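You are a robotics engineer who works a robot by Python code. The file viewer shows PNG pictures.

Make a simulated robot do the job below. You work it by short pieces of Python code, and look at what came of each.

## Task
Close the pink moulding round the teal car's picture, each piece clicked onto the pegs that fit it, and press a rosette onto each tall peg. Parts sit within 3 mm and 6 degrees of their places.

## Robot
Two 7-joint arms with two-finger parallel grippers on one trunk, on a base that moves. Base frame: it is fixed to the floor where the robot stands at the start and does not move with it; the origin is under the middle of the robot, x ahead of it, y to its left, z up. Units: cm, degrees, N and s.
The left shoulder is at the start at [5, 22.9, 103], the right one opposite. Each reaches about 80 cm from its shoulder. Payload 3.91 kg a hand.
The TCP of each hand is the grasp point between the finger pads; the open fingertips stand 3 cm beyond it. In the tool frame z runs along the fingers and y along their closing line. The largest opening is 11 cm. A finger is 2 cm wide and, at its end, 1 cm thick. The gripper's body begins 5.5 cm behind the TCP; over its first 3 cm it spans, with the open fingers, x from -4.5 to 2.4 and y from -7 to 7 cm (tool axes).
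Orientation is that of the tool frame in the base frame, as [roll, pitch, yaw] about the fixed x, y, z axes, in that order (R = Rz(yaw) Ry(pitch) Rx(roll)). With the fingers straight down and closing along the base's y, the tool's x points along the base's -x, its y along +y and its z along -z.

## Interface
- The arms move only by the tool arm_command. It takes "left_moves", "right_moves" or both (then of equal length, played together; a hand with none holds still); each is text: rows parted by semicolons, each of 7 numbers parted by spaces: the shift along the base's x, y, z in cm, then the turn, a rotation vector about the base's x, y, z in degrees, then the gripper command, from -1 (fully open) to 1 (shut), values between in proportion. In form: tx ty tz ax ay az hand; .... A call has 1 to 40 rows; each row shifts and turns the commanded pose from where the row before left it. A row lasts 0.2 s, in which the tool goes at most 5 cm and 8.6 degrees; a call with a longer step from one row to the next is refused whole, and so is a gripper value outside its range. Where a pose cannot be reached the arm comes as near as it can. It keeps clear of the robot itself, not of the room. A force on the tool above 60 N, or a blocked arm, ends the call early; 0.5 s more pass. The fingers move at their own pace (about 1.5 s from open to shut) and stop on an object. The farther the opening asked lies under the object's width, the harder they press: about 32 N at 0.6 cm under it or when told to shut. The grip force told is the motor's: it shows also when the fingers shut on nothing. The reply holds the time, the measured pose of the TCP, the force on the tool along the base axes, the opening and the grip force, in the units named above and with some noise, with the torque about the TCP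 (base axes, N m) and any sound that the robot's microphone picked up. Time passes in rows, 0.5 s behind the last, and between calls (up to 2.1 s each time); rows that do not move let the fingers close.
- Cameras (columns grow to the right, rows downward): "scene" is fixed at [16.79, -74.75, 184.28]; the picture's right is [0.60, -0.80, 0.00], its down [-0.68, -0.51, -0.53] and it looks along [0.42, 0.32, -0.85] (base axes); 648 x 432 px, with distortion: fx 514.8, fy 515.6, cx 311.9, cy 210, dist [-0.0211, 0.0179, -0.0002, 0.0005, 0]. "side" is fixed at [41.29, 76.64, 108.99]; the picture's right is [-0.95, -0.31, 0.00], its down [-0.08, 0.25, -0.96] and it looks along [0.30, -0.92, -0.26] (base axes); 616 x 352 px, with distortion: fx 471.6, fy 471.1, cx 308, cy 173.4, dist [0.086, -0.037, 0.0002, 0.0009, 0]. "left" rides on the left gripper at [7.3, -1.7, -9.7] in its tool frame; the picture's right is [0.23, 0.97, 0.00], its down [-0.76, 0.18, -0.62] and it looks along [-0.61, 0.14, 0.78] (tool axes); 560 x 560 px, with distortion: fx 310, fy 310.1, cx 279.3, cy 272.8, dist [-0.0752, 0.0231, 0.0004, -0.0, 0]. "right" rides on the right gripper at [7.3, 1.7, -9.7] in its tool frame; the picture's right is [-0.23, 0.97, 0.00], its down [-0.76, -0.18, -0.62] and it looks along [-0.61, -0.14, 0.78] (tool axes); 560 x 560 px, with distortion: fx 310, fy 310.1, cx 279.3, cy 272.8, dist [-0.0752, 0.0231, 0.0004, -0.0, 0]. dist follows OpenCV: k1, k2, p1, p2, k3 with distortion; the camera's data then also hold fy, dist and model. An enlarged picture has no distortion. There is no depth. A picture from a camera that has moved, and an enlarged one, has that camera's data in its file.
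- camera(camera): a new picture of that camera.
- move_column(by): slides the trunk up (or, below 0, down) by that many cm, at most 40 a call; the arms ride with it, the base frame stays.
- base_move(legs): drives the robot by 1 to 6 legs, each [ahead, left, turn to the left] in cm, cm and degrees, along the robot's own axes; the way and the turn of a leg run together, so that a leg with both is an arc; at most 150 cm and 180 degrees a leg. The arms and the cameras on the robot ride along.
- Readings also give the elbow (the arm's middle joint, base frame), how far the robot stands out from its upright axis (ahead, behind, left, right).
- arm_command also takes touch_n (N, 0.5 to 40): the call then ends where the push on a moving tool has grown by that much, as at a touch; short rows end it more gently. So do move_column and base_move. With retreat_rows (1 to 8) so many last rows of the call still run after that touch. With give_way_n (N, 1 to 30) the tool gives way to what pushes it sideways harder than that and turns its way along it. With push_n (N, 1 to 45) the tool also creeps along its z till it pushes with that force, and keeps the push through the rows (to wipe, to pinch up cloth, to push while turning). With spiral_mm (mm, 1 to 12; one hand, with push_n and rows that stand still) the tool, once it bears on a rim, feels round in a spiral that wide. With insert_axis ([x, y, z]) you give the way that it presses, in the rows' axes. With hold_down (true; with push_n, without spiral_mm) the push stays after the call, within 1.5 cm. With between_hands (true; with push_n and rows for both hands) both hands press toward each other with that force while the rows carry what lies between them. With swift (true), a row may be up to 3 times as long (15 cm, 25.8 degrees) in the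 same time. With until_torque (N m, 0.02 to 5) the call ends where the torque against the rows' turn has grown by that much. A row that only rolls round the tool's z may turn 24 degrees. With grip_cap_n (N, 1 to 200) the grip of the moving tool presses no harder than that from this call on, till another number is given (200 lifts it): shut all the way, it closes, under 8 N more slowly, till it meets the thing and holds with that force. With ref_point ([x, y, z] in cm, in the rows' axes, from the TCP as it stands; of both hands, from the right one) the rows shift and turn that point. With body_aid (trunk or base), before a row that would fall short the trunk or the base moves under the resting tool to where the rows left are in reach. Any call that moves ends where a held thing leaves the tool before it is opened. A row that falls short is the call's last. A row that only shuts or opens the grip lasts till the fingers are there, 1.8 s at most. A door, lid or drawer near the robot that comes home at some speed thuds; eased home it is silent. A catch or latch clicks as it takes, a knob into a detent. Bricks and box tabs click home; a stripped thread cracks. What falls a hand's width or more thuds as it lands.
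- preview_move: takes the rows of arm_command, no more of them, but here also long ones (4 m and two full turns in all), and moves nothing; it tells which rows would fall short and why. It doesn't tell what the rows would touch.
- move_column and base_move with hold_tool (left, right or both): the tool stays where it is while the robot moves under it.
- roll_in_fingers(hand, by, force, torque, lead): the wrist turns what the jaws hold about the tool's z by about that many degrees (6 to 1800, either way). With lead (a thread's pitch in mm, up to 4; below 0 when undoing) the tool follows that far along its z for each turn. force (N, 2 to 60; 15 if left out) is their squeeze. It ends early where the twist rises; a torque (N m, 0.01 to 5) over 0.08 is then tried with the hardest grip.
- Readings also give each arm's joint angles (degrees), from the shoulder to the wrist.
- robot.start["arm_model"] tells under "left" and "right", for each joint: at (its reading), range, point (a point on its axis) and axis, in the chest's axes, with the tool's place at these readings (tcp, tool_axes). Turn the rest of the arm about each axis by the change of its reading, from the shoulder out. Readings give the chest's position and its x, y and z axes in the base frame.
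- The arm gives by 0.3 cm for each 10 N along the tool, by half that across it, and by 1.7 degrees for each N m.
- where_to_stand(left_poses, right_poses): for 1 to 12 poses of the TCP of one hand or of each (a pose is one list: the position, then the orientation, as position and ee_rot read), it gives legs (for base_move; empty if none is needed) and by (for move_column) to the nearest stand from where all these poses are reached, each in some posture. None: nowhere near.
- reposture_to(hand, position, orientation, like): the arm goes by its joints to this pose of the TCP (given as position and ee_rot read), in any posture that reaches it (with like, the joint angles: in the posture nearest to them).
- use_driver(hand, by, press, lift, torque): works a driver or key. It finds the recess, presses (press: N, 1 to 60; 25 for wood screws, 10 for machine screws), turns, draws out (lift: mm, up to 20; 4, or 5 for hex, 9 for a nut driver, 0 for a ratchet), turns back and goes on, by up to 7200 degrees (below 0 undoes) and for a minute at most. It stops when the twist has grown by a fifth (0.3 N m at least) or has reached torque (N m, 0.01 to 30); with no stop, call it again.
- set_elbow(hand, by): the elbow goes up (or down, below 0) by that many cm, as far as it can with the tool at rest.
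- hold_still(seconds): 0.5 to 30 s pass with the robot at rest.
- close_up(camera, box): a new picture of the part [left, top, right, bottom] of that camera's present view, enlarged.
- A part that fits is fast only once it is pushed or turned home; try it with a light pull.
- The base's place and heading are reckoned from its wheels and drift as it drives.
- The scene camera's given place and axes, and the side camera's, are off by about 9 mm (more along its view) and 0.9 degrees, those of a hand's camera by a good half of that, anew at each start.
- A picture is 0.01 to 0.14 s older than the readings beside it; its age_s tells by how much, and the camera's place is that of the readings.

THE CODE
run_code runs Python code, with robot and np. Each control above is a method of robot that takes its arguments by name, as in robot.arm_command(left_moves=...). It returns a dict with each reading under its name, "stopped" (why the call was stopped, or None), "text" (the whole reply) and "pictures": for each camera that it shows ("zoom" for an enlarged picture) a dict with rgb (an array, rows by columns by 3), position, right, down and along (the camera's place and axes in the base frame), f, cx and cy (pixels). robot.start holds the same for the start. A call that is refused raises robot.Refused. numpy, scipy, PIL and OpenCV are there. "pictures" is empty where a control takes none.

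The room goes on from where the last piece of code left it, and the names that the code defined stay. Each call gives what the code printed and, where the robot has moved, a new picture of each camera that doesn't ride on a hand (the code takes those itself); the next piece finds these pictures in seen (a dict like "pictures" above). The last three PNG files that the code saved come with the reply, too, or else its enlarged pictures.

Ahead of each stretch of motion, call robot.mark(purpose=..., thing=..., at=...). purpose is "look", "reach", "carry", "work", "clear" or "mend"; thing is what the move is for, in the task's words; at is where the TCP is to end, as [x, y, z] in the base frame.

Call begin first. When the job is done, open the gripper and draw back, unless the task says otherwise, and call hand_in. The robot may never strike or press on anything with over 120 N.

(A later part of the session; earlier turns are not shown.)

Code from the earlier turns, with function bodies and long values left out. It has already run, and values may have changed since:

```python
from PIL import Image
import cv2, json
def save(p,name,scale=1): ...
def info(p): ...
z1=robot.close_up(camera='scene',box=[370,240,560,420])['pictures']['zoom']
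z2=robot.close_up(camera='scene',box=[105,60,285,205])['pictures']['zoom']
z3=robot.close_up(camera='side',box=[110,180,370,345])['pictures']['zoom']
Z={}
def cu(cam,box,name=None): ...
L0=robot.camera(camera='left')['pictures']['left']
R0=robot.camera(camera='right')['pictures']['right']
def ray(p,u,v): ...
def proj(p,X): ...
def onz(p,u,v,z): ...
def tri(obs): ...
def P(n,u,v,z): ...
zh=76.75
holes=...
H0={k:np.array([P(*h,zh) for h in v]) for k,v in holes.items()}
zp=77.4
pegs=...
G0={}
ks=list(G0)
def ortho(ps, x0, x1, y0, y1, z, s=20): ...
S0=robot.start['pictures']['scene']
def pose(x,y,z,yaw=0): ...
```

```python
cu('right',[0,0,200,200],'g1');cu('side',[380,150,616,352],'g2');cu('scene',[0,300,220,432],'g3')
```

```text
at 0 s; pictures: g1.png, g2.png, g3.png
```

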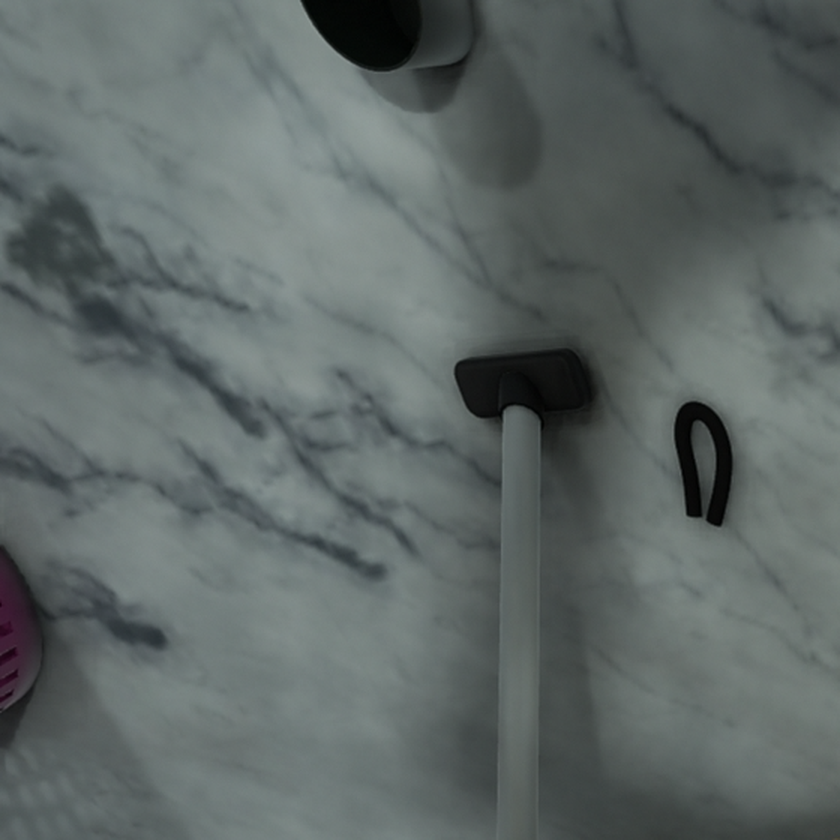

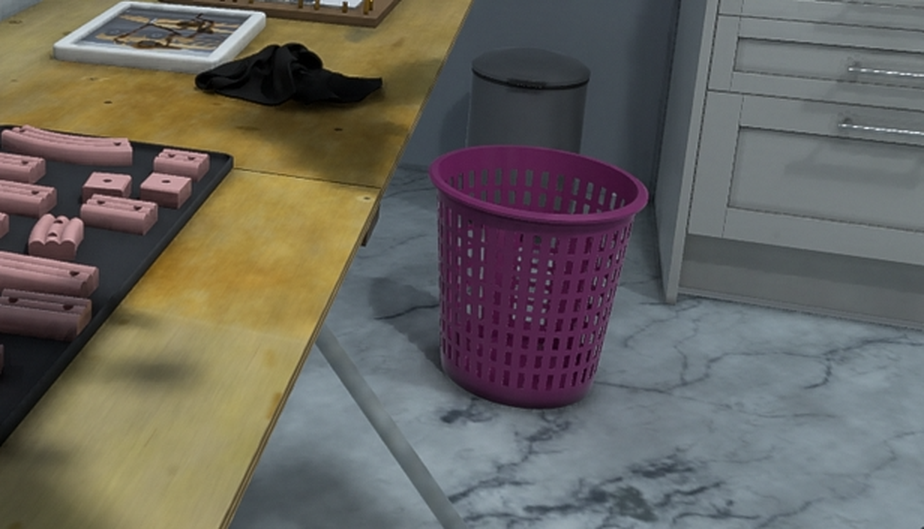

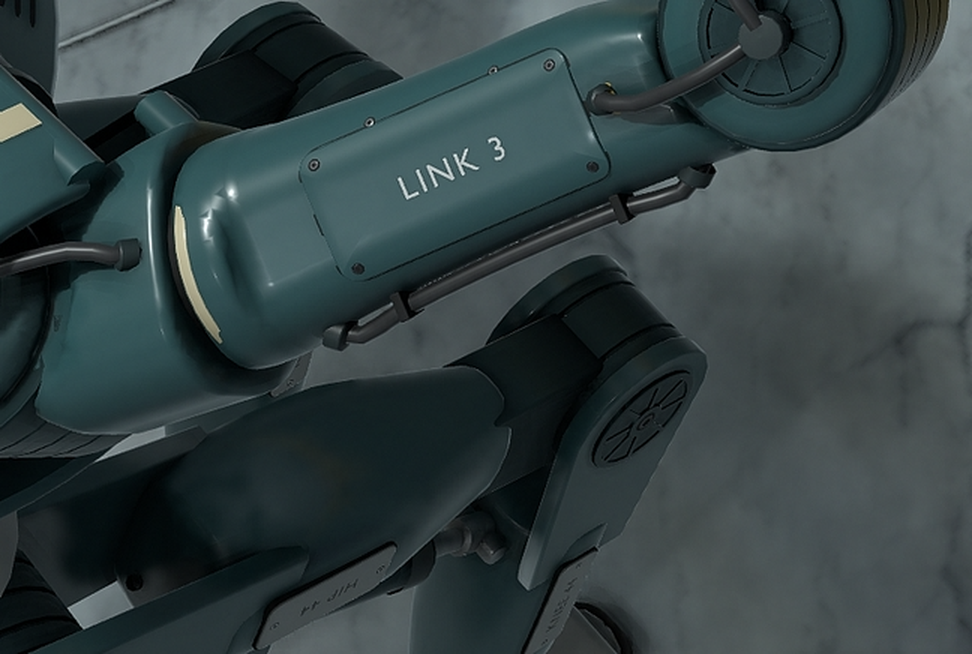

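```python
import time
t=time.time()
for i in range(4):
    r=robot.camera(camera='right'); p=r['pictures']['right']; print(p['position'],p['along']*100,p['right']*100,[k for k in r if k not in('text','pictures')][:6])
print(time.time()-t, r['text'])
print('cup',onz(Z['g1'],[450/1.5,380/1.5],[62/1.5,70/1.5],0),onz(Z['g1'],[380/1.5],[70/1.5],9))
def plane(p,a,b):
    n=np.cross(ray(p,*a)[0],ray(p,*b)[0]);n/=np.linalg.norm(n);return n,n@p['position']
n1,d1=plane(Z['g1'],(521/1.5,420/1.5),(518/1.5,835/1.5));n2,d2=plane(Z['g2'],(325/1.5,340/1.5),(455/1.5,525/1.5))
for zz in (0,20,44,70): print(np.linalg.solve(np.array([n1,n2,[0,0,1]]),[d1,d2,zz]))
cu('side',[140,240,240,305],'g1');cu('side',[215,240,315,320],'g2');cu('side',[255,190,360,255],'g3')
```

```text
[ 31.28 -13.45 114.87] [ 60.72 -14.18 -78.18] [22.8  97.36  0.05] ['stopped', 'taken']
[ 31.28 -13.45 114.87] [ 60.72 -14.18 -78.18] [22.8  97.36  0.05] ['stopped', 'taken']
[ 31.28 -13.45 114.87] [ 60.72 -14.18 -78.18] [22.8  97.36  0.05] ['stopped', 'taken']
[ 31.28 -13.45 114.87] [ 60.72 -14.18 -78.18] [22.8  97.36  0.05] ['stopped', 'taken']
2.885481595993042 taken
cup [[ 14.01 -60.95   0.  ]
 [ 13.24 -66.11   0.  ]] [[ 14.65 -61.99   9.  ]]
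[ 32.44 -66.44   0.  ]
[ 47.88 -66.88  20.  ]
[ 66.41 -67.4   44.  ]
[ 86.48 -67.97  70.  ]
at 0 s; pictures: g1.png, g2.png, g3.png
```

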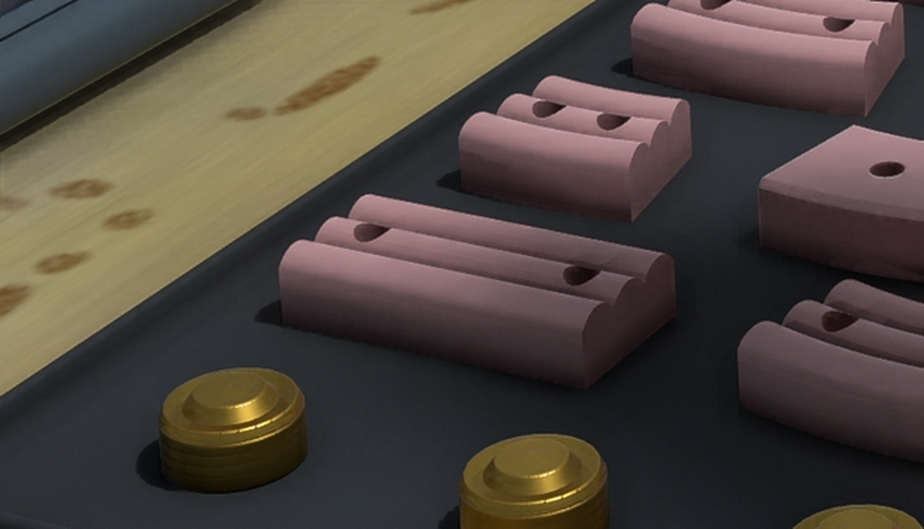

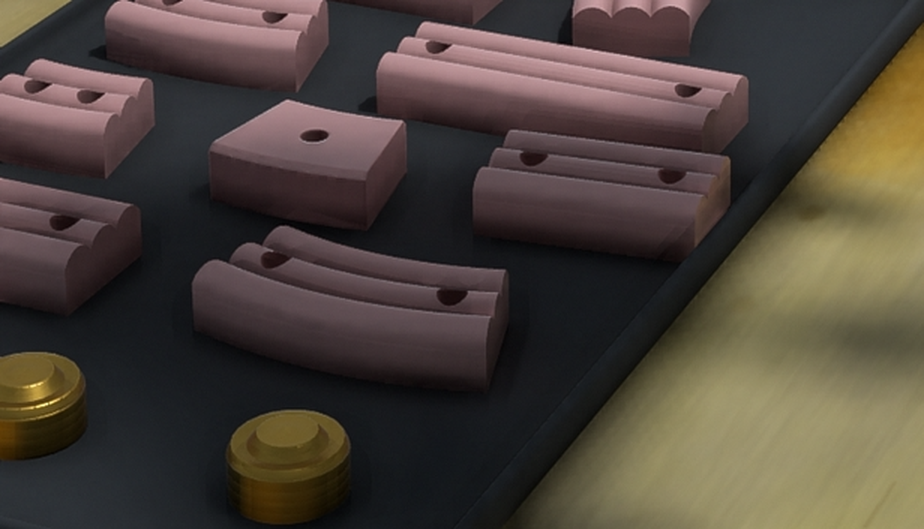

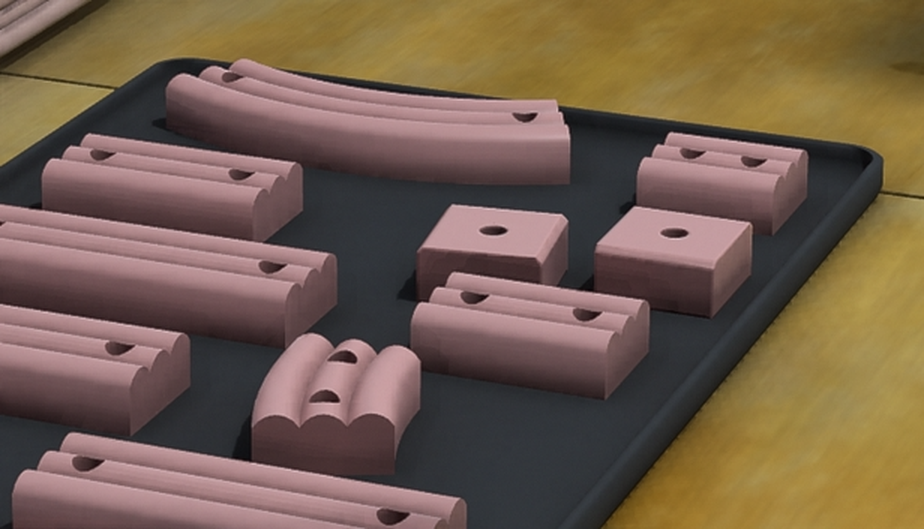

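```python
from scipy.spatial.transform import Rotation as Rot
from scipy.optimize import least_squares
def rows2s(rows): return '; '.join(' '.join('%.4f'%v for v in r) for r in rows)
rp=np.array(robot.start['right_position']);lp=np.array(robot.start['left_position'])
def pv(base,pts):
    R=[];L=[];cur=rp.copy();yaw=0;first=True
    for x,y,z,a in pts:
        t=np.array([x-base[0],y-base[1],z]);R.append([*(t-cur),0,0,a-yaw,0]);cur=t;yaw=a
        L.append([*(np.array([30,50,100])-lp),0,0,0,-1] if first else [0,0,0,0,0,0,-1]);first=False
    r=robot.preview_move(left_moves=rows2s(L),right_moves=rows2s(R));print(base,r['text'])
pv((30,-11),[(63,-20,90,0),(63.3,-5.7,86,-3),(63.3,-5.7,78.7,-3),(63,-6,86,-3),(56,-67,86,-5),(56,-67,79.5,-5),(56,-67,86,-5),(67.3,-4.4,86,-88),(67.3,-4.4,78.7,-88),(67.3,-4.4,86,-88),(54.4,-87.7,86,-95),(54.4,-87.7,79.5,-95),(54.4,-87.7,86,-95),(65,15.4,86,3),(65,15.4,78.7,3),(75.8,4.6,78.7,-3),(75.8,4.6,86,-3),(58,-88,86,-5),(58,-88,79.5,-5)])
pv((30,-29),[(63,-40,90,0),(73.1,-13,86,-3),(73.1,-13,78.7,-3),(73.1,-13,86,-3),(78,-88.7,86,-155),(78,-88.7,79.5,-155),(82.6,-83.6,79.5,-116),(83.7,-80,86,-95)])
```

```text
Traceback (most recent call last):
  File "code9", line 12, in <module>
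    pv((30,-11),[(63,-20,90,0),(63.3,-5.7,86,-3),(63.3,-5.7,78.7,-3),(63,-6,86,-3),(56,-67,86,-5),(56,-67,79.5,-5),(56,-67,86,-5),(67.3,-4.4,86,-88),(67.3,-4.4,78.7,-88),(67.3,-4.4,86,-88),(54.4,-87.7,86,-95),(54.4,-87.7,79.5,-95),(54.4,-87.7,86,-95),(65,15.4,86,3),(65,15.4,78.7,3),(75.8,4.6,78.7,-3),(75.8,4.6,86,-3),(58,-88,86,-5),(58,-88,79.5,-5)])
    ~~^^^^^^^^^^^^^^^^^^^^^^^^^^^^^^^^^^^^^^^^^^^^^^^^^^^^^^^^^^^^^^^^^^^^^^^^^^^^^^^^^^^^^^^^^^^^^^^^^^^^^^^^^^^^^^^^^^^^^^^^^^^^^^^^^^^^^^^^^^^^^^^^^^^^^^^^^^^^^^^^^^^^^^^^^^^^^^^^^^^^^^^^^^^^^^^^^^^^^^^^^^^^^^^^^^^^^^^^^^^^^^^^^^^^^^^^^^^^^^^^^^^^^^^^^^^^^^^^^^^^^^^^^^^^^^^^^^^^^^^^^^^^^^^^^^^^^^^^^^^^^^^^^^^^^^^^^^^^^^^^^^^^^^^^^^^^^^^^^^^^^^^^^^
  File "code9", line 11, in pv
    r=robot.preview_move(left_moves=rows2s(L),right_moves=rows2s(R));print(base,r['text'])
Refused: row 14 goes too far
at 0 s; pictures: scene, side
```

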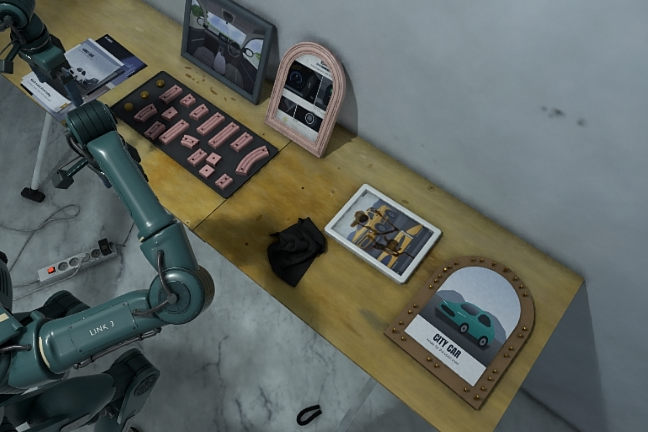

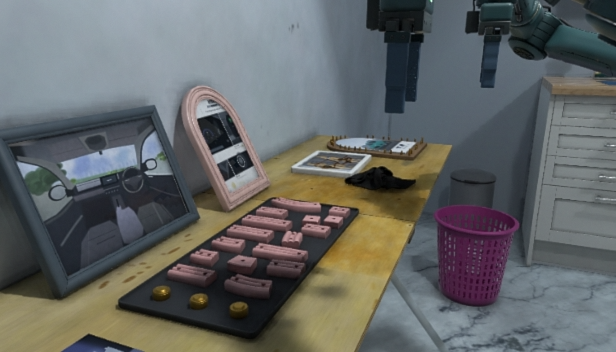

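```python
pv((30,-11),[(63,-20,90,0),(63.3,-5.7,86,-3),(63.3,-5.7,78.7,-3),(63,-6,86,-3),(56,-67,86,-5),(56,-67,79.5,-5),(56,-67,86,-5),(67.3,-4.4,86,-88),(67.3,-4.4,78.7,-88),(67.3,-4.4,86,-88),(54.4,-87.7,86,-95),(54.4,-87.7,79.5,-95)])
pv((30,-11),[(63,-20,90,0),(65,15.4,86,3),(65,15.4,78.7,3),(75.8,4.6,78.7,-3),(75.8,4.6,86,-3),(58,-88,86,-5),(58,-88,79.5,-5)])
pv((30,-29),[(63,-40,90,0),(73.1,-13,86,-3),(73.1,-13,78.7,-3),(73.1,-13,86,-3),(78,-88.7,86,-155),(78,-88.7,79.5,-155),(82.6,-83.6,79.5,-116),(83.7,-80,86,-95)])
```

```text
(30, -11) left hand would fall short: row 1, 2, 3, 4, 5, 6, 7, 8, 9, 10, 11, 12 (row 1: joint 1, 6 at its end (1 is at the shoulder); short by 5.4 cm and 0.0 degrees; another posture of the arm reaches the last pose; with body_aid the robot looks for a place from which the rows are in reach)
right hand would fall short: row 5, 6, 7 (row 5: joint 7 at its end (1 is at the shoulder); short by 2.5 cm and 0.0 degrees; another posture of the arm reaches the last pose; with body_aid the robot looks for a place from which the rows are in reach)
(30, -11) left hand would fall short: row 1, 2, 3, 4, 5, 6, 7 (row 1: joint 1, 6 at its end (1 is at the shoulder); short by 5.4 cm and 0.0 degrees; another posture of the arm reaches the last pose; with body_aid the robot looks for a place from which the rows are in reach)
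right hand would fall short: row 2, 3, 4, 6, 7 (row 2: joint 2 at its end (1 is at the shoulder); short by 5.0 cm and 0.0 degrees; another posture of the arm reaches the last pose; with body_aid the robot looks for a place from which the rows are in reach)
(30, -29) left hand would fall short: row 1, 2, 3, 4, 5, 6, 7, 8 (row 1: joint 1, 6 at its end (1 is at the shoulder); short by 5.4 cm and 0.0 degrees; another posture of the arm reaches the last pose; with body_aid the robot looks for a place from which the rows are in reach)
at 0 s; pictures: scene, side
```

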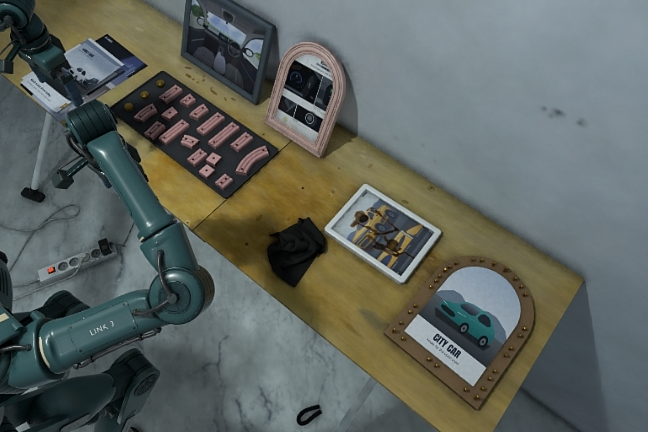

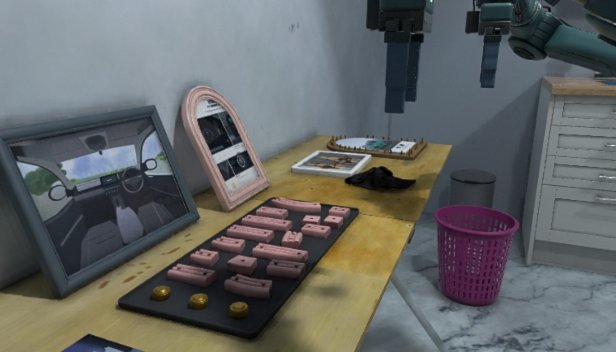

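```python
AM=robot.start['arm_model']
def fk(side,q,full=False):
    m=AM[side];R=np.eye(3);t=np.zeros(3);pts=[]
    for i in range(7):
        a=np.array(m['axis'][i]);p=np.array(m['point'][i]);Ri=Rot.from_rotvec(a/np.linalg.norm(a)*np.radians(q[i]-m['at'][i])).as_matrix()
        pts.append(R@p+t)
        t=R@(p-Ri@p)+t;R=R@Ri
    T=R@np.array(m['tcp'])+t;A=R@np.array(m['tool_axes']).T
    return (T,A,pts) if full else (T,A)
def Rdown(yaw): return Rot.from_euler('z',yaw,degrees=True).as_matrix()@np.diag([-1.,1,-1])
def ik(side,pos,R,q0=None):
    m=AM[side];lo,hi=np.array(m['range']).T;q0=np.clip(m['at'] if q0 is None else q0,lo+1,hi-1)
    def f(q):
        T,A=fk(side,q);mid=(q-(lo+hi)/2)/((hi-lo)/2)
        return np.r_[(T-pos)*3,Rot.from_matrix(A@R.T).as_rotvec()*100,mid**5*.3]
    s=least_squares(f,q0,bounds=(lo,hi));return s.x,np.linalg.norm(s.fun[:6]),np.minimum(s.x-lo,hi-s.x).min()
for name,p in [('c2',(33.3,5.3,78.7,-3)),('c2',(33.3,5.3,78.7,-93)),('c2',(33.3,5.3,78.7,-183)),('TBL',(26,-56,80,-5)),('TBL',(26,-56,80,-95)),('TBL',(26,-56,80,-185)),('TBR',(24.4,-76.7,80,-95)),('TBR',(24.4,-76.7,80,-185)),('s5',(35,15,79,-183)),('s5',(35,20,79,-183)),('s5',(35,20,79,-3)),('s2',(46,15,79,-183)),('L',(46,-45,80,-15)),('L',(50,-45,80,-41))]:
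    q,e,mg=ik('right',np.array(p[:3])-[0,0,103],Rdown(p[3]));print(name,p,q.round(0),round(e,2),round(mg),fk('right',q,True)[2][3])
for p in [(30,45,92,0),(25,45,92,0),(20,45,92,30),(15,42,90,30),(20,40,90,0)]:
    q,e,mg=ik('left',np.array(p[:3])-[0,0,103],Rdown(p[3]));print(p,q.round(0),round(e,2),round(mg),fk('left',q,True)[2][3])
```

```text
c2 (33.3, 5.3, 78.7, -3) [  93.    6. -102.  105.  -91.   78.  -78.] 0.0 29 [ 36.03 -23.97   1.01]
c2 (33.3, 5.3, 78.7, -93) [  93.    6. -102.  105.  -91.   78.   12.] 0.0 29 [ 36.03 -23.97   1.01]
c2 (33.3, 5.3, 78.7, -183) [ 147.  -23. -147.  115. -164.  -23. -152.] 17.72 0 [21.71 -9.79 22.67]
TBL (26, -56, 80, -5) [  71.  109.  -85.  110.  -90.   77. -172.] 5.38 0 [ -2.83 -52.83   2.82]
TBL (26, -56, 80, -95) [ 39. 113. -64. 107. -78.  64. -89.] 0.0 34 [ -0.96 -52.11   8.72]
TBL (26, -56, 80, -185) [ 101.    7.  104.  107.   84.   72. -107.] 0.0 30 [ 35.05 -28.83   5.15]
TBR (24.4, -76.7, 80, -95) [  16.   96.  -40.   48.  -69.   76. -132.] 0.0 39 [  5.93 -53.86   2.38]
TBR (24.4, -76.7, 80, -185) [ 94.  47. 103.  48.  77.  80. -89.] 0.0 35 [ 24.54 -47.03   0.85]
s5 (35, 15, 79, -183) [ 141.  -23. -145.  103. -164.  -28. -151.] 33.18 0 [23.79 -9.74 20.95]
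s5 (35, 20, 79, -183) [ 140.  -23. -143.  100. -164.  -29. -149.] 42.07 0 [24.34 -9.68 20.39]
s5 (35, 20, 79, -3) [ 84. -21. -94.  69. -94.  86. -87.] 0.0 2 [33.07 -9.94 -3.01]
s2 (46, 15, 79, -183) [ 139.  -23. -147.   94. -164.  -30. -152.] 41.4 0 [24.88 -9.79 19.94]
L (46, -45, 80, -15) [  88.   71.  -95.   88.  -90.   83. -148.] 0.0 24 [ 16.88 -51.6   -0.53]
L (50, -45, 80, -41) [  89.   64.  -96.   77.  -89.   83. -126.] 0.0 32 [ 20.54 -49.79  -0.43]
(30, 45, 92, 0) [  39.  108.  -33.  119.  -74.   90. -161.] 0.0 11 [ 0.95 52.76  7.54]
(25, 45, 92, 0) [  61.  114.  -52.  127.  -74.   92. -163.] 0.0 9 [-4.26 51.8   6.62]
(20, 45, 92, 30) [  64.  126.  -57.  133.  -71.   88. -139.] 0.0 11 [-9.81 48.92  8.26]
(15, 42, 90, 30) [  80.  134.  -69.  144.  -74.   92. -138.] 0.79 0 [-14.55  46.66   4.27]
(20, 40, 90, 0) [  70.  121.  -61.  142.  -74.   89. -156.] 0.0 2 [-8.21 50.4   5.84]
at 0 s; pictures: none, as the robot has not moved
```

```python
def py(p,u,v,y):
    d=ray(p,u,v)[0];return p['position']+d*(y-p['position'][1])/d[1]
for y in(-8,0,8): print('chest',py(Z['fl'],90/1.5,290/1.5,y),py(Z['fl'],75/1.5,195/1.5,y))
for y in(-14,-18,-22): print('knee',py(Z['fl'],474/1.5,495/1.5,y),py(Z['fl'],435/1.5,535/1.5,y),'hip',py(Z['fl'],160/1.5,630/1.5,y),'foot',py(Z['fl'],415/1.5,650/1.5,y))
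print('lamp',onz(L0,[760/1.5,800/1.5,830/1.5],[575/1.5,590/1.5,570/1.5],76))
print('grey',tri([(S0,275,24),(robot.start['pictures']['side'],153,105)]),tri([(S0,257,105),(robot.start['pictures']['side'],199,218)]))
print('pink',tri([(S0,318,43),(robot.start['pictures']['side'],200,85)]),tri([(S0,266,121),(robot.start['pictures']['side'],226,211)]))
r=robot.preview_move(left_moves='-11 19 -3 0 0 25 -1');print(r['text'])
cu('right',[110,190,230,310],'g1');cu('right',[370,150,490,270],'g2');cu('left',[440,320,560,440],'g3')
```

```text
chest [13.03 -8.   95.53] [ 16.99  -8.   104.29]
chest [12.58  0.   84.89] [17.01  0.   94.7 ]
chest [12.13  8.   74.26] [17.03  8.   85.11]
knee [ 21.31 -14.    27.36] [ 15.46 -14.    28.11] hip [ -4.03 -14.    61.74] foot [  4.18 -14.     7.  ]
knee [ 21.02 -18.    37.69] [ 15.55 -18.    38.4 ] hip [ -2.66 -18.    69.81] foot [  5.01 -18.    18.67]
knee [ 20.72 -22.    48.02] [ 15.63 -22.    48.68] hip [ -1.29 -22.    77.88] foot [  5.84 -22.    30.35]
lamp [[91.91 84.2  76.  ]
 [94.52 94.42 76.  ]
 [88.44 94.83 76.  ]]
grey (array([98.52, -1.44, 97.55]), [np.float64(0.17608541459160384), np.float64(0.17608541459156757)]) (array([89.38, -0.59, 75.5 ]), [np.float64(0.056534665516976064), np.float64(0.05653466551695384)])
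pink (array([ 96.87, -16.32, 100.23]), [np.float64(0.1273339004567402), np.float64(0.1273339004567413)]) (array([86.45, -6.34, 75.3 ]), [np.float64(0.07853320587415966), np.float64(0.07853320587414551)])
every row is in reach
at 0 s; pictures: scene, side, g1.png, g2.png, g3.png
```

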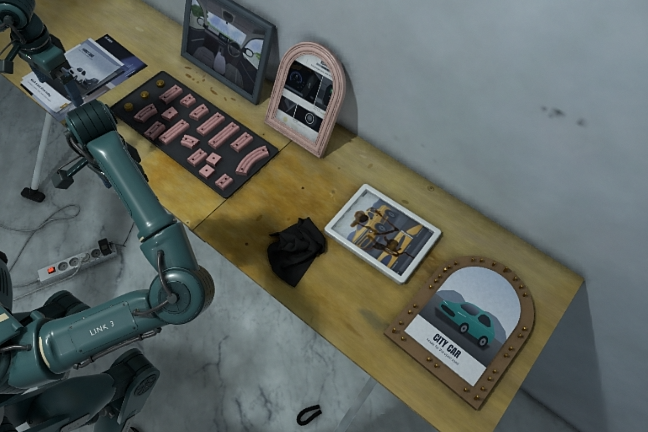

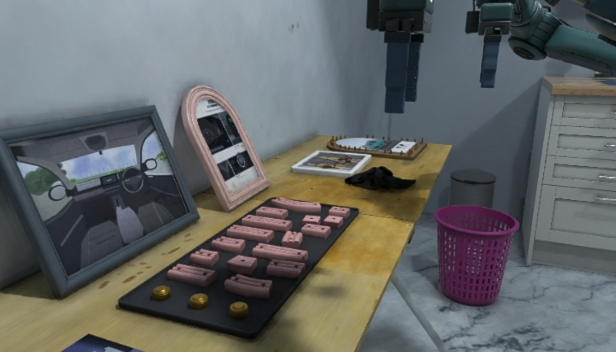

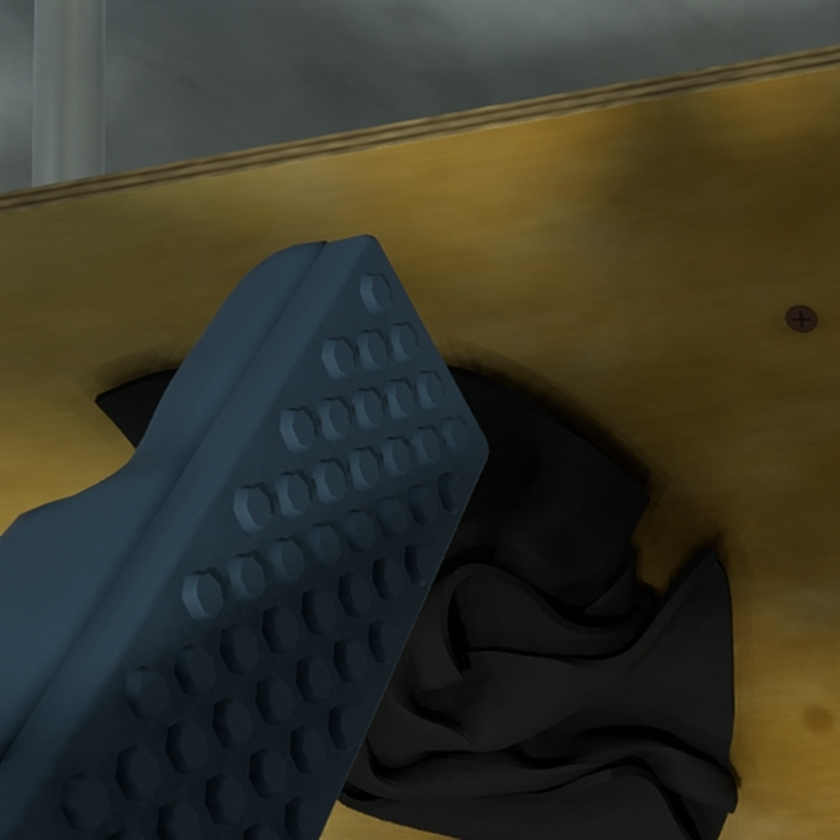

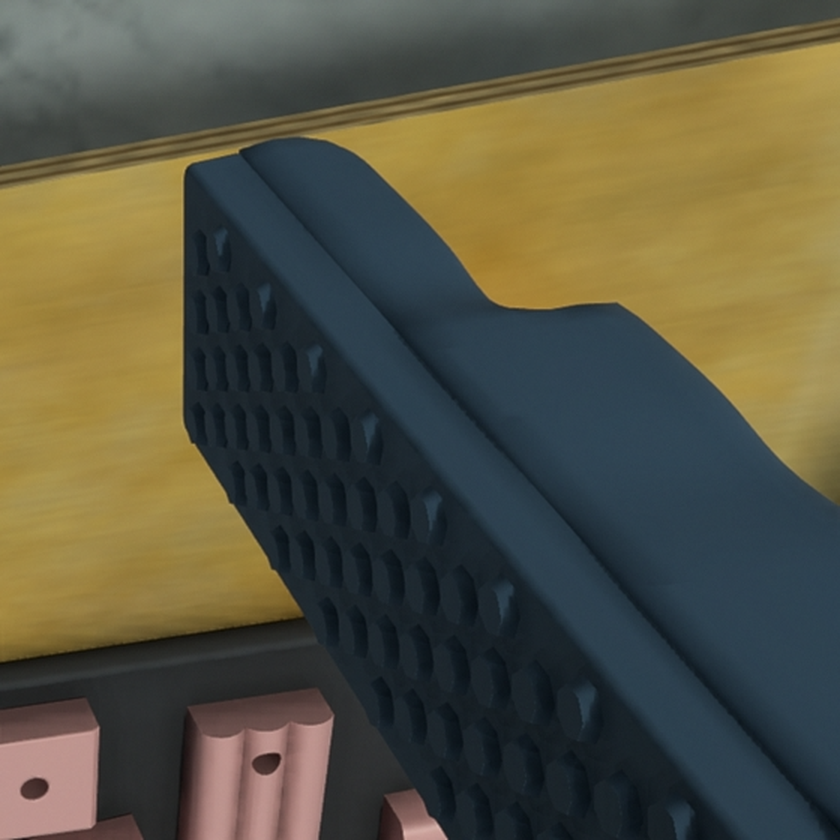

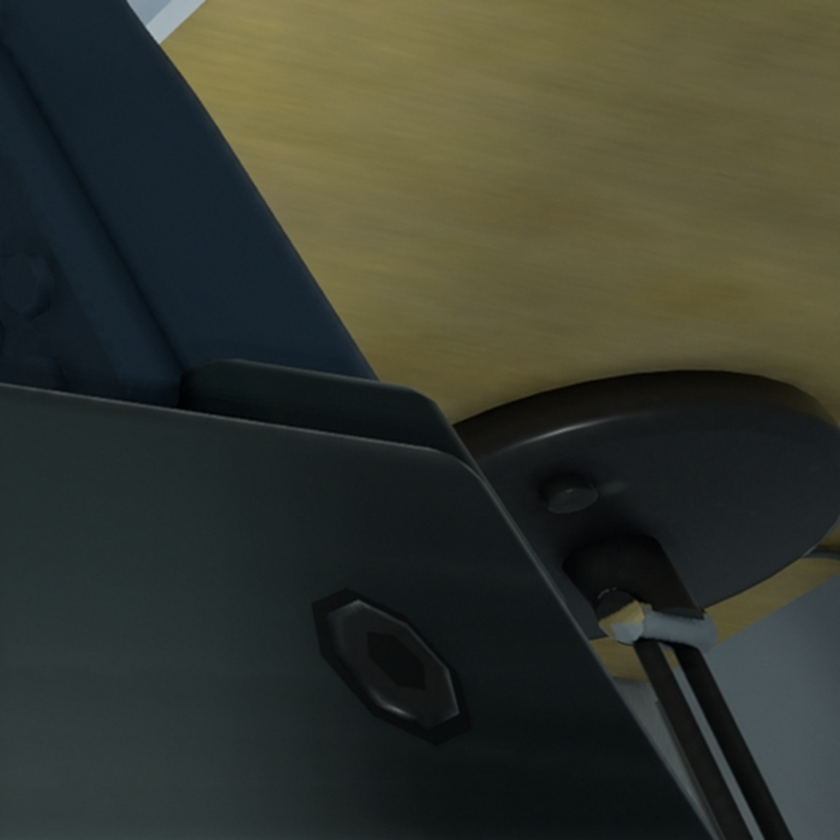

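```python
LOG=[]
def show(r,keys=('time_s','right_position','right_ee_rot','right_ft_force','right_wrist_torque','right_grip_width','right_finger_force','right_joint angles','robot x, y, heading','chest position')):
    global last
    last=r;LOG.append({k:v for k,v in r.items() if k!='pictures'})
    print('stopped:',r['stopped'],'|',' '.join('%s=%s'%(k.replace('right_',''),r.get(k)) for k in keys))
    extra=[l for l in r['text'].split('\n') if l.split(':')[0] not in robot.start and l.strip()]
    if extra: print('   ',extra)
robot.mark(purpose='reach',thing='corner block of the pink moulding',at=[61.9,-5.7,78.6])
r=robot.base_move(legs=[[28,-14,0]]);show(r);print(r['text'])
R1=robot.camera(camera='right')['pictures']['right'];L1=robot.camera(camera='left')['pictures']['left']
save(R1,'R1.png',1.5);save(L1,'L1.png',1.5);print(info(R1))
```

```text
stopped: None | time_s=2.4 position=[66.11, -29.12, 105.09] ee_rot=[-180.0, 0.0, 179.7] ft_force=[1.2, 0.3, -0.3] wrist_torque=[0.0, -0.01, 0.03] grip_width=11.01 finger_force=0.0 joint angles=[105.7, 37.9, -69.4, 104.5, -68.5, 115.2, -106.3] robot x, y, heading=[27.44, -13.98, -0.0] chest position=[27.43, -13.77, 102.97]
time_s: 2.4
left_position: [76.56, 4.71, 104.91]
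left_ee_rot: [180.0, 0.0, 179.8]
left_ft_force: [-1.2, 0.6, 0.2]
left_wrist_torque: [0.0, -0.01, -0.01]
left_grip_width: 11.01
left_finger_force: 0.0
left_joint angles: [110.2, 34.8, -81.8, 81.3, -75.7, 111.5, -129.5]
left_elbow: [57.38, 25.17, 112.5]
right_position: [66.11, -29.12, 105.09]
right_ee_rot: [-180.0, 0.0, 179.7]
right_ft_force: [1.2, 0.3, -0.3]
right_wrist_torque: [0.0, -0.01, 0.03]
right_grip_width: 11.01
right_finger_force: 0.0
right_joint angles: [105.7, 37.9, -69.4, 104.5, -68.5, 115.2, -106.3]
right_elbow: [56.54, -54.3, 110.52]
trunk travel left (down, up): [-25.0, 25.3]
robot x, y, heading: [27.44, -13.98, -0.0]
stands out: [53.8, 29.5, 45.6, 47.3]
chest position: [27.43, -13.77, 102.97]
chest axes: [[1.0, -0.0051, -0.0002], [0.0051, 1.0, 0.0001], [0.0002, -0.0001, 1.0]]
{'position': array([ 58.69, -27.48, 114.94]), 'right': array([ 0.23,  0.97, -0.  ]), 'down': array([ 0.76, -0.18,  0.62]), 'along': array([ 0.61, -0.15, -0.78]), 'f': 310.0, 'cx': 279.3, 'cy': 272.8, 'fy': 310.1, 'dist': array([-0.08,  0.02,  0.  , -0.  ,  0.  ]), 'model': 'radial', 'age_s': 0.039, 'rgb': (560, 560, 3)}
at 2 s; pictures: scene, side, R1.png, L1.png
```

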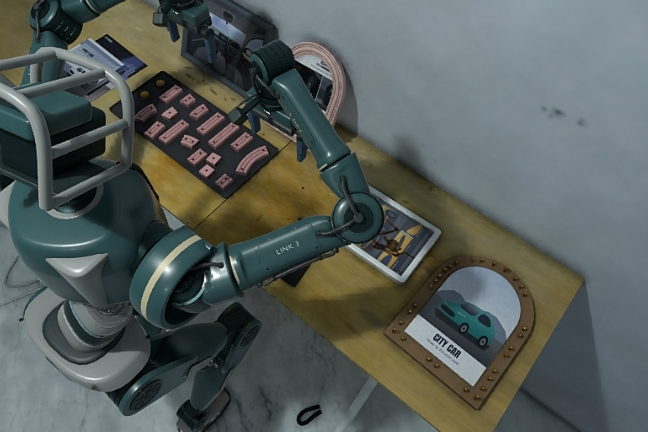

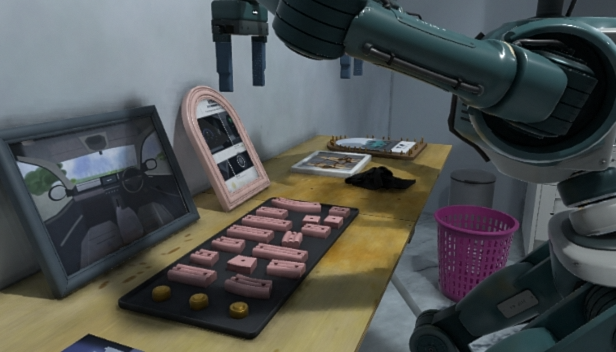

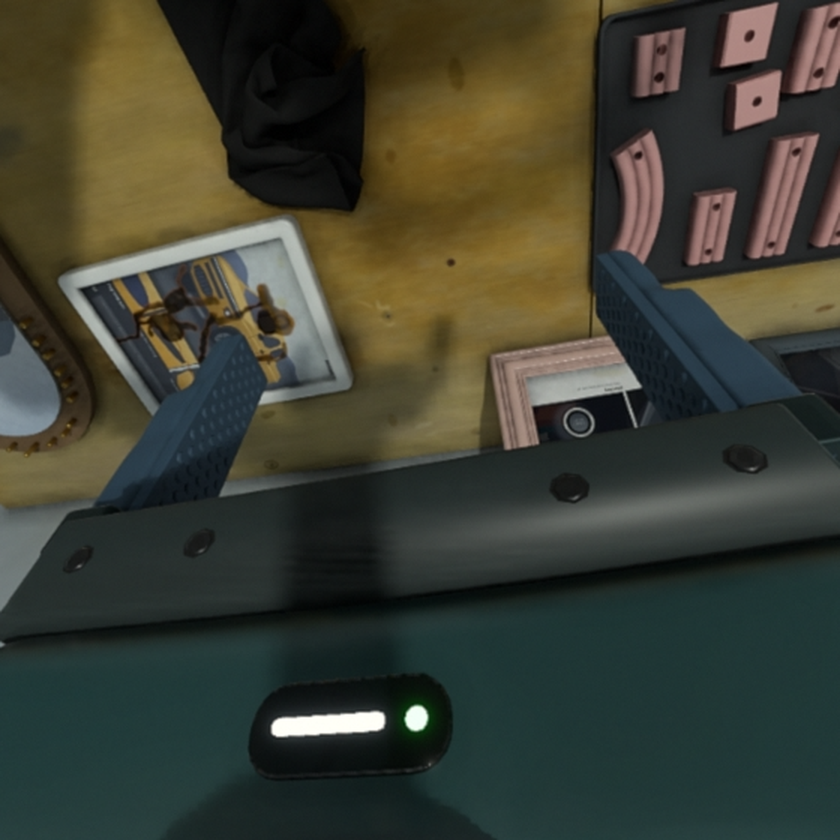

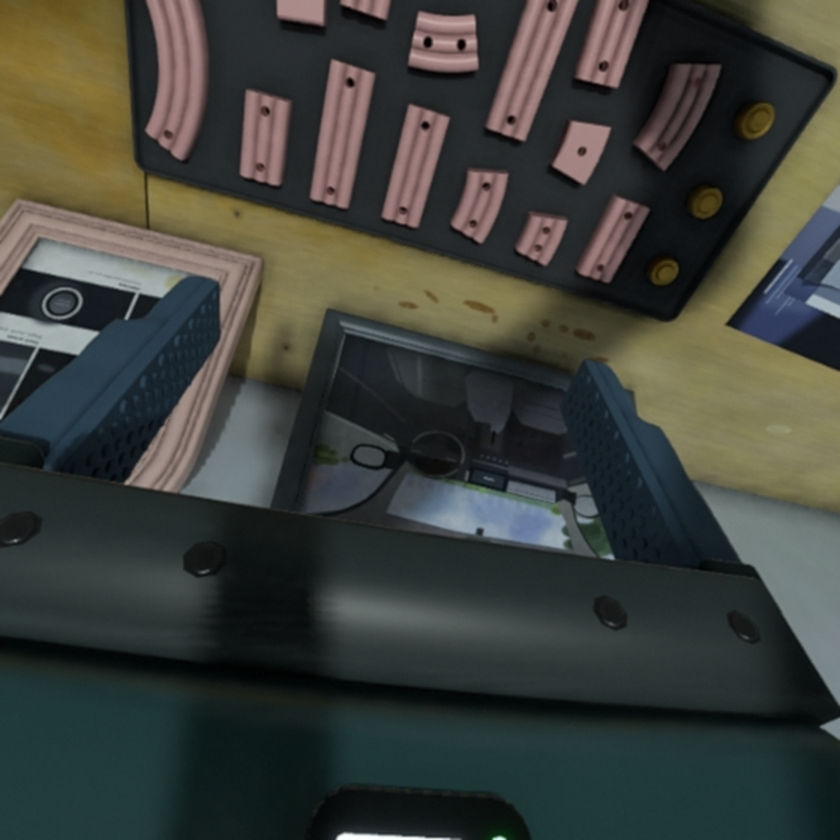

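```python
from scipy import ndimage as ndi
def capture(cam='right',box=(0,0,560,400),b=150,F=1240,ov=16):
    x0,y0,x1,y1=box
    nx=max(1,int(np.ceil((x1-x0-ov)/(b-ov))));ny=max(1,int(np.ceil((y1-y0-ov)/(b-ov))))
    tiles=[]
    for yy in np.linspace(y0,y1-b,ny):
        for xx in np.linspace(x0,x1-b,nx):
            tiles.append(robot.close_up(camera=cam,box=[int(xx),int(yy),int(xx)+b,int(yy)+b])['pictures']['zoom'])
    ex=np.array([[(0-t['cx'])/t['f'],(0-t['cy'])/t['f'],(t['rgb'].shape[1]-1-t['cx'])/t['f'],(t['rgb'].shape[0]-1-t['cy'])/t['f']] for t in tiles])
    a0,b0=ex[:,0].min(),ex[:,1].min();W=int((ex[:,2].max()-a0)*F);Hh=int((ex[:,3].max()-b0)*F)
    cx,cy=-a0*F,-b0*F;acc=np.zeros((Hh,W,3),np.float32);ws=np.zeros((Hh,W),np.float32)
    for t in tiles:
        s=F/t['f'];M=np.array([[s,0,cx-s*t['cx']],[0,s,cy-s*t['cy']]]);im=np.asarray(t['rgb']).astype(np.float32);h,w=im.shape[:2]
        wt=np.minimum.outer(np.minimum(np.arange(h),np.arange(h)[::-1]),np.minimum(np.arange(w),np.arange(w)[::-1])).astype(np.float32)
        wt=cv2.warpAffine(np.clip(wt-1,0,60),M,(W,Hh));acc+=cv2.warpAffine(im,M,(W,Hh),flags=cv2.INTER_CUBIC)*wt[...,None];ws+=wt
    t=tiles[0]
    v=dict(rgb=np.clip(acc/np.maximum(ws,1e-6)[...,None],0,255).astype(np.uint8),valid=ws>0.5,f=F,cx=cx,cy=cy,position=np.array(t['position'],float),right=np.array(t['right']),down=np.array(t['down']),along=np.array(t['along']))
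    v['read']={k:last.get(k) for k in last if k not in('pictures','text')}
    return v
def gval(w): return float(np.clip(1-2*w/11,-1,1))
def Rread(e): return Rot.from_euler('xyz',e,degrees=True).as_matrix()
def path_rows(p0,wps,yaw_total,g,vmax=4.2,wmax=8.0,yaw_span=(0,1),nmin=3,rv=None,g_from=None):
    # smooth path through waypoints (corners rounded), eased at both ends; turns spread over the way
    Pp=np.array([p0]+list(wps),float)
    for _ in range(4 if len(Pp)>2 else 0):
        Q=[Pp[0]]
        for i in range(len(Pp)-1):
            a,b=Pp[i],Pp[i+1]
            if i>0: Q.append(.75*a+.25*b)
            if i<len(Pp)-2: Q.append(.25*a+.75*b)
        Q.append(Pp[-1]);Pp=np.array(Q)
    s=np.r_[0,np.cumsum(np.linalg.norm(np.diff(Pp,axis=0),axis=1))];Ls=s[-1]
    for n in range(nmin,41):
        w=np.minimum(np.minimum(np.arange(n)+.7,np.arange(n)[::-1]+.6),3.);t=np.r_[0,np.cumsum(w)]/w.sum()
        pts=np.stack([np.interp(t*Ls,s,Pp[:,k]) for k in range(3)],1) if Ls>1e-9 else np.repeat(Pp[:1],n+1,0)
        ty=np.clip((t-yaw_span[0])/(yaw_span[1]-yaw_span[0]),0,1)
        d=np.diff(pts,axis=0);dy=np.diff(ty)*yaw_total
        if np.linalg.norm(d,axis=1).max()<=vmax and np.abs(dy).max()<=wmax: break
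    else: raise ValueError('too long')
    rv=np.zeros(2) if rv is None else np.asarray(rv)
    return [[*d[i],*(rv*(t[i+1]-t[i])),dy[i],g] for i in range(n)]
VW={}
t=time.time();VW['R1']=capture('right',(330,0,560,200),b=125);VW['L1']=capture('left',(60,0,560,230),b=125);print(time.time()-t)
rr=path_rows(np.array([66.15,-29.15,105.05]),[[64,-16,97],[63.6,-11.4,85]],-183,gval(4.4))
ll=path_rows(np.array([76.56,4.71,104.9]),[[66,24,102]],25,-1,nmin=12);ll+= [[0,0,0,0,0,0,-1]]*(len(rr)-len(ll))
print(len(rr),robot.preview_move(left_moves=rows2s(ll),right_moves=rows2s(rr))['text'])
save(VW['L1'],'a.png',.6)
```

```text
10.253480911254883
26 every row is in reach
at 2 s; pictures: scene, side, a.png
```

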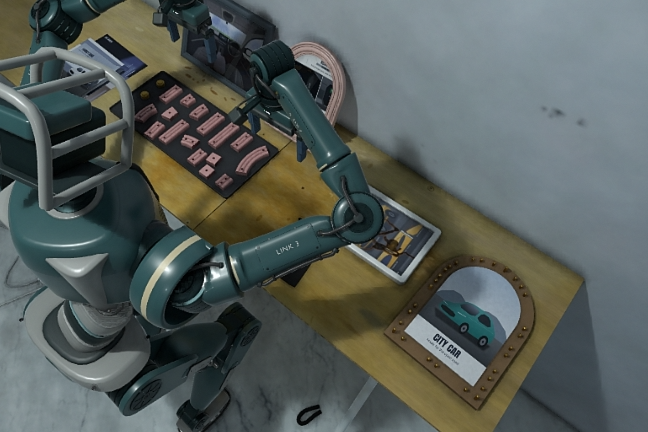

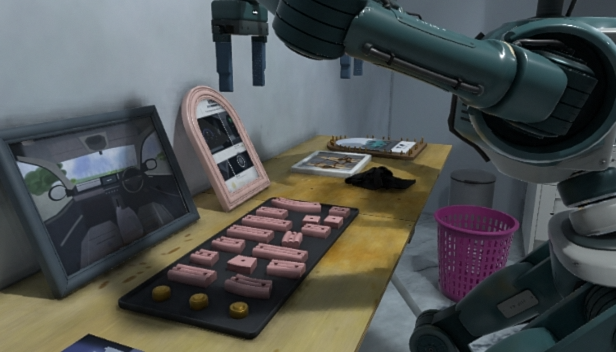

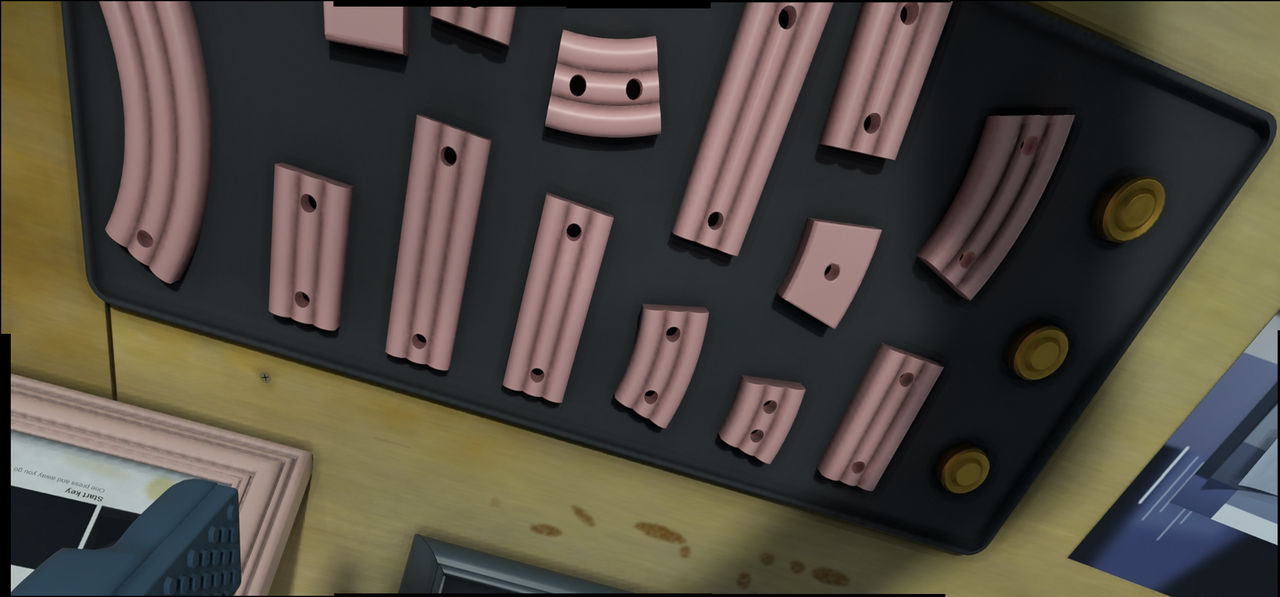

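```python
VW['SF']=capture('scene',(378,245,545,417),b=72,F=3000,ov=8)
VW['ST']=capture('scene',(120,70,280,198),b=72,F=3000,ov=8)
VW['DF']=capture('side',(318,118,432,178),b=58,F=2800,ov=8)
VW['DT']=capture('side',(140,190,360,325),b=58,F=2800,ov=8)
robot.mark(purpose='reach',thing='short straight piece of the pink moulding',at=[63.6,-11.4,78.7])
r=robot.arm_command(left_moves=rows2s(ll),right_moves=rows2s(rr));show(r)
CMD=dict(p=np.array([63.6,-11.4,85.]),yaw=-183.)
VW['h_s8']=capture();save(VW['h_s8'],'a.png',.5)
```

```text
stopped: None | time_s=7.9 position=[63.75, -11.5, 84.95] ee_rot=[179.8, 0.0, -3.2] ft_force=[0.1, -0.2, 0.2] wrist_torque=[0.0, -0.02, 0.01] grip_width=4.43 finger_force=0.1 joint angles=[115.7, 7.2, -113.6, 105.0, -68.3, 65.9, 90.7] robot x, y, heading=[27.49, -14.0, -0.0] chest position=[27.47, -13.8, 102.92]
    ["left joints allow a turn about the tool's z of: [50.0, -290.0]", "right joints allow a turn about the tool's z of: [120.0, -260.0]"]
at 8 s; pictures: scene, side, a.png
```

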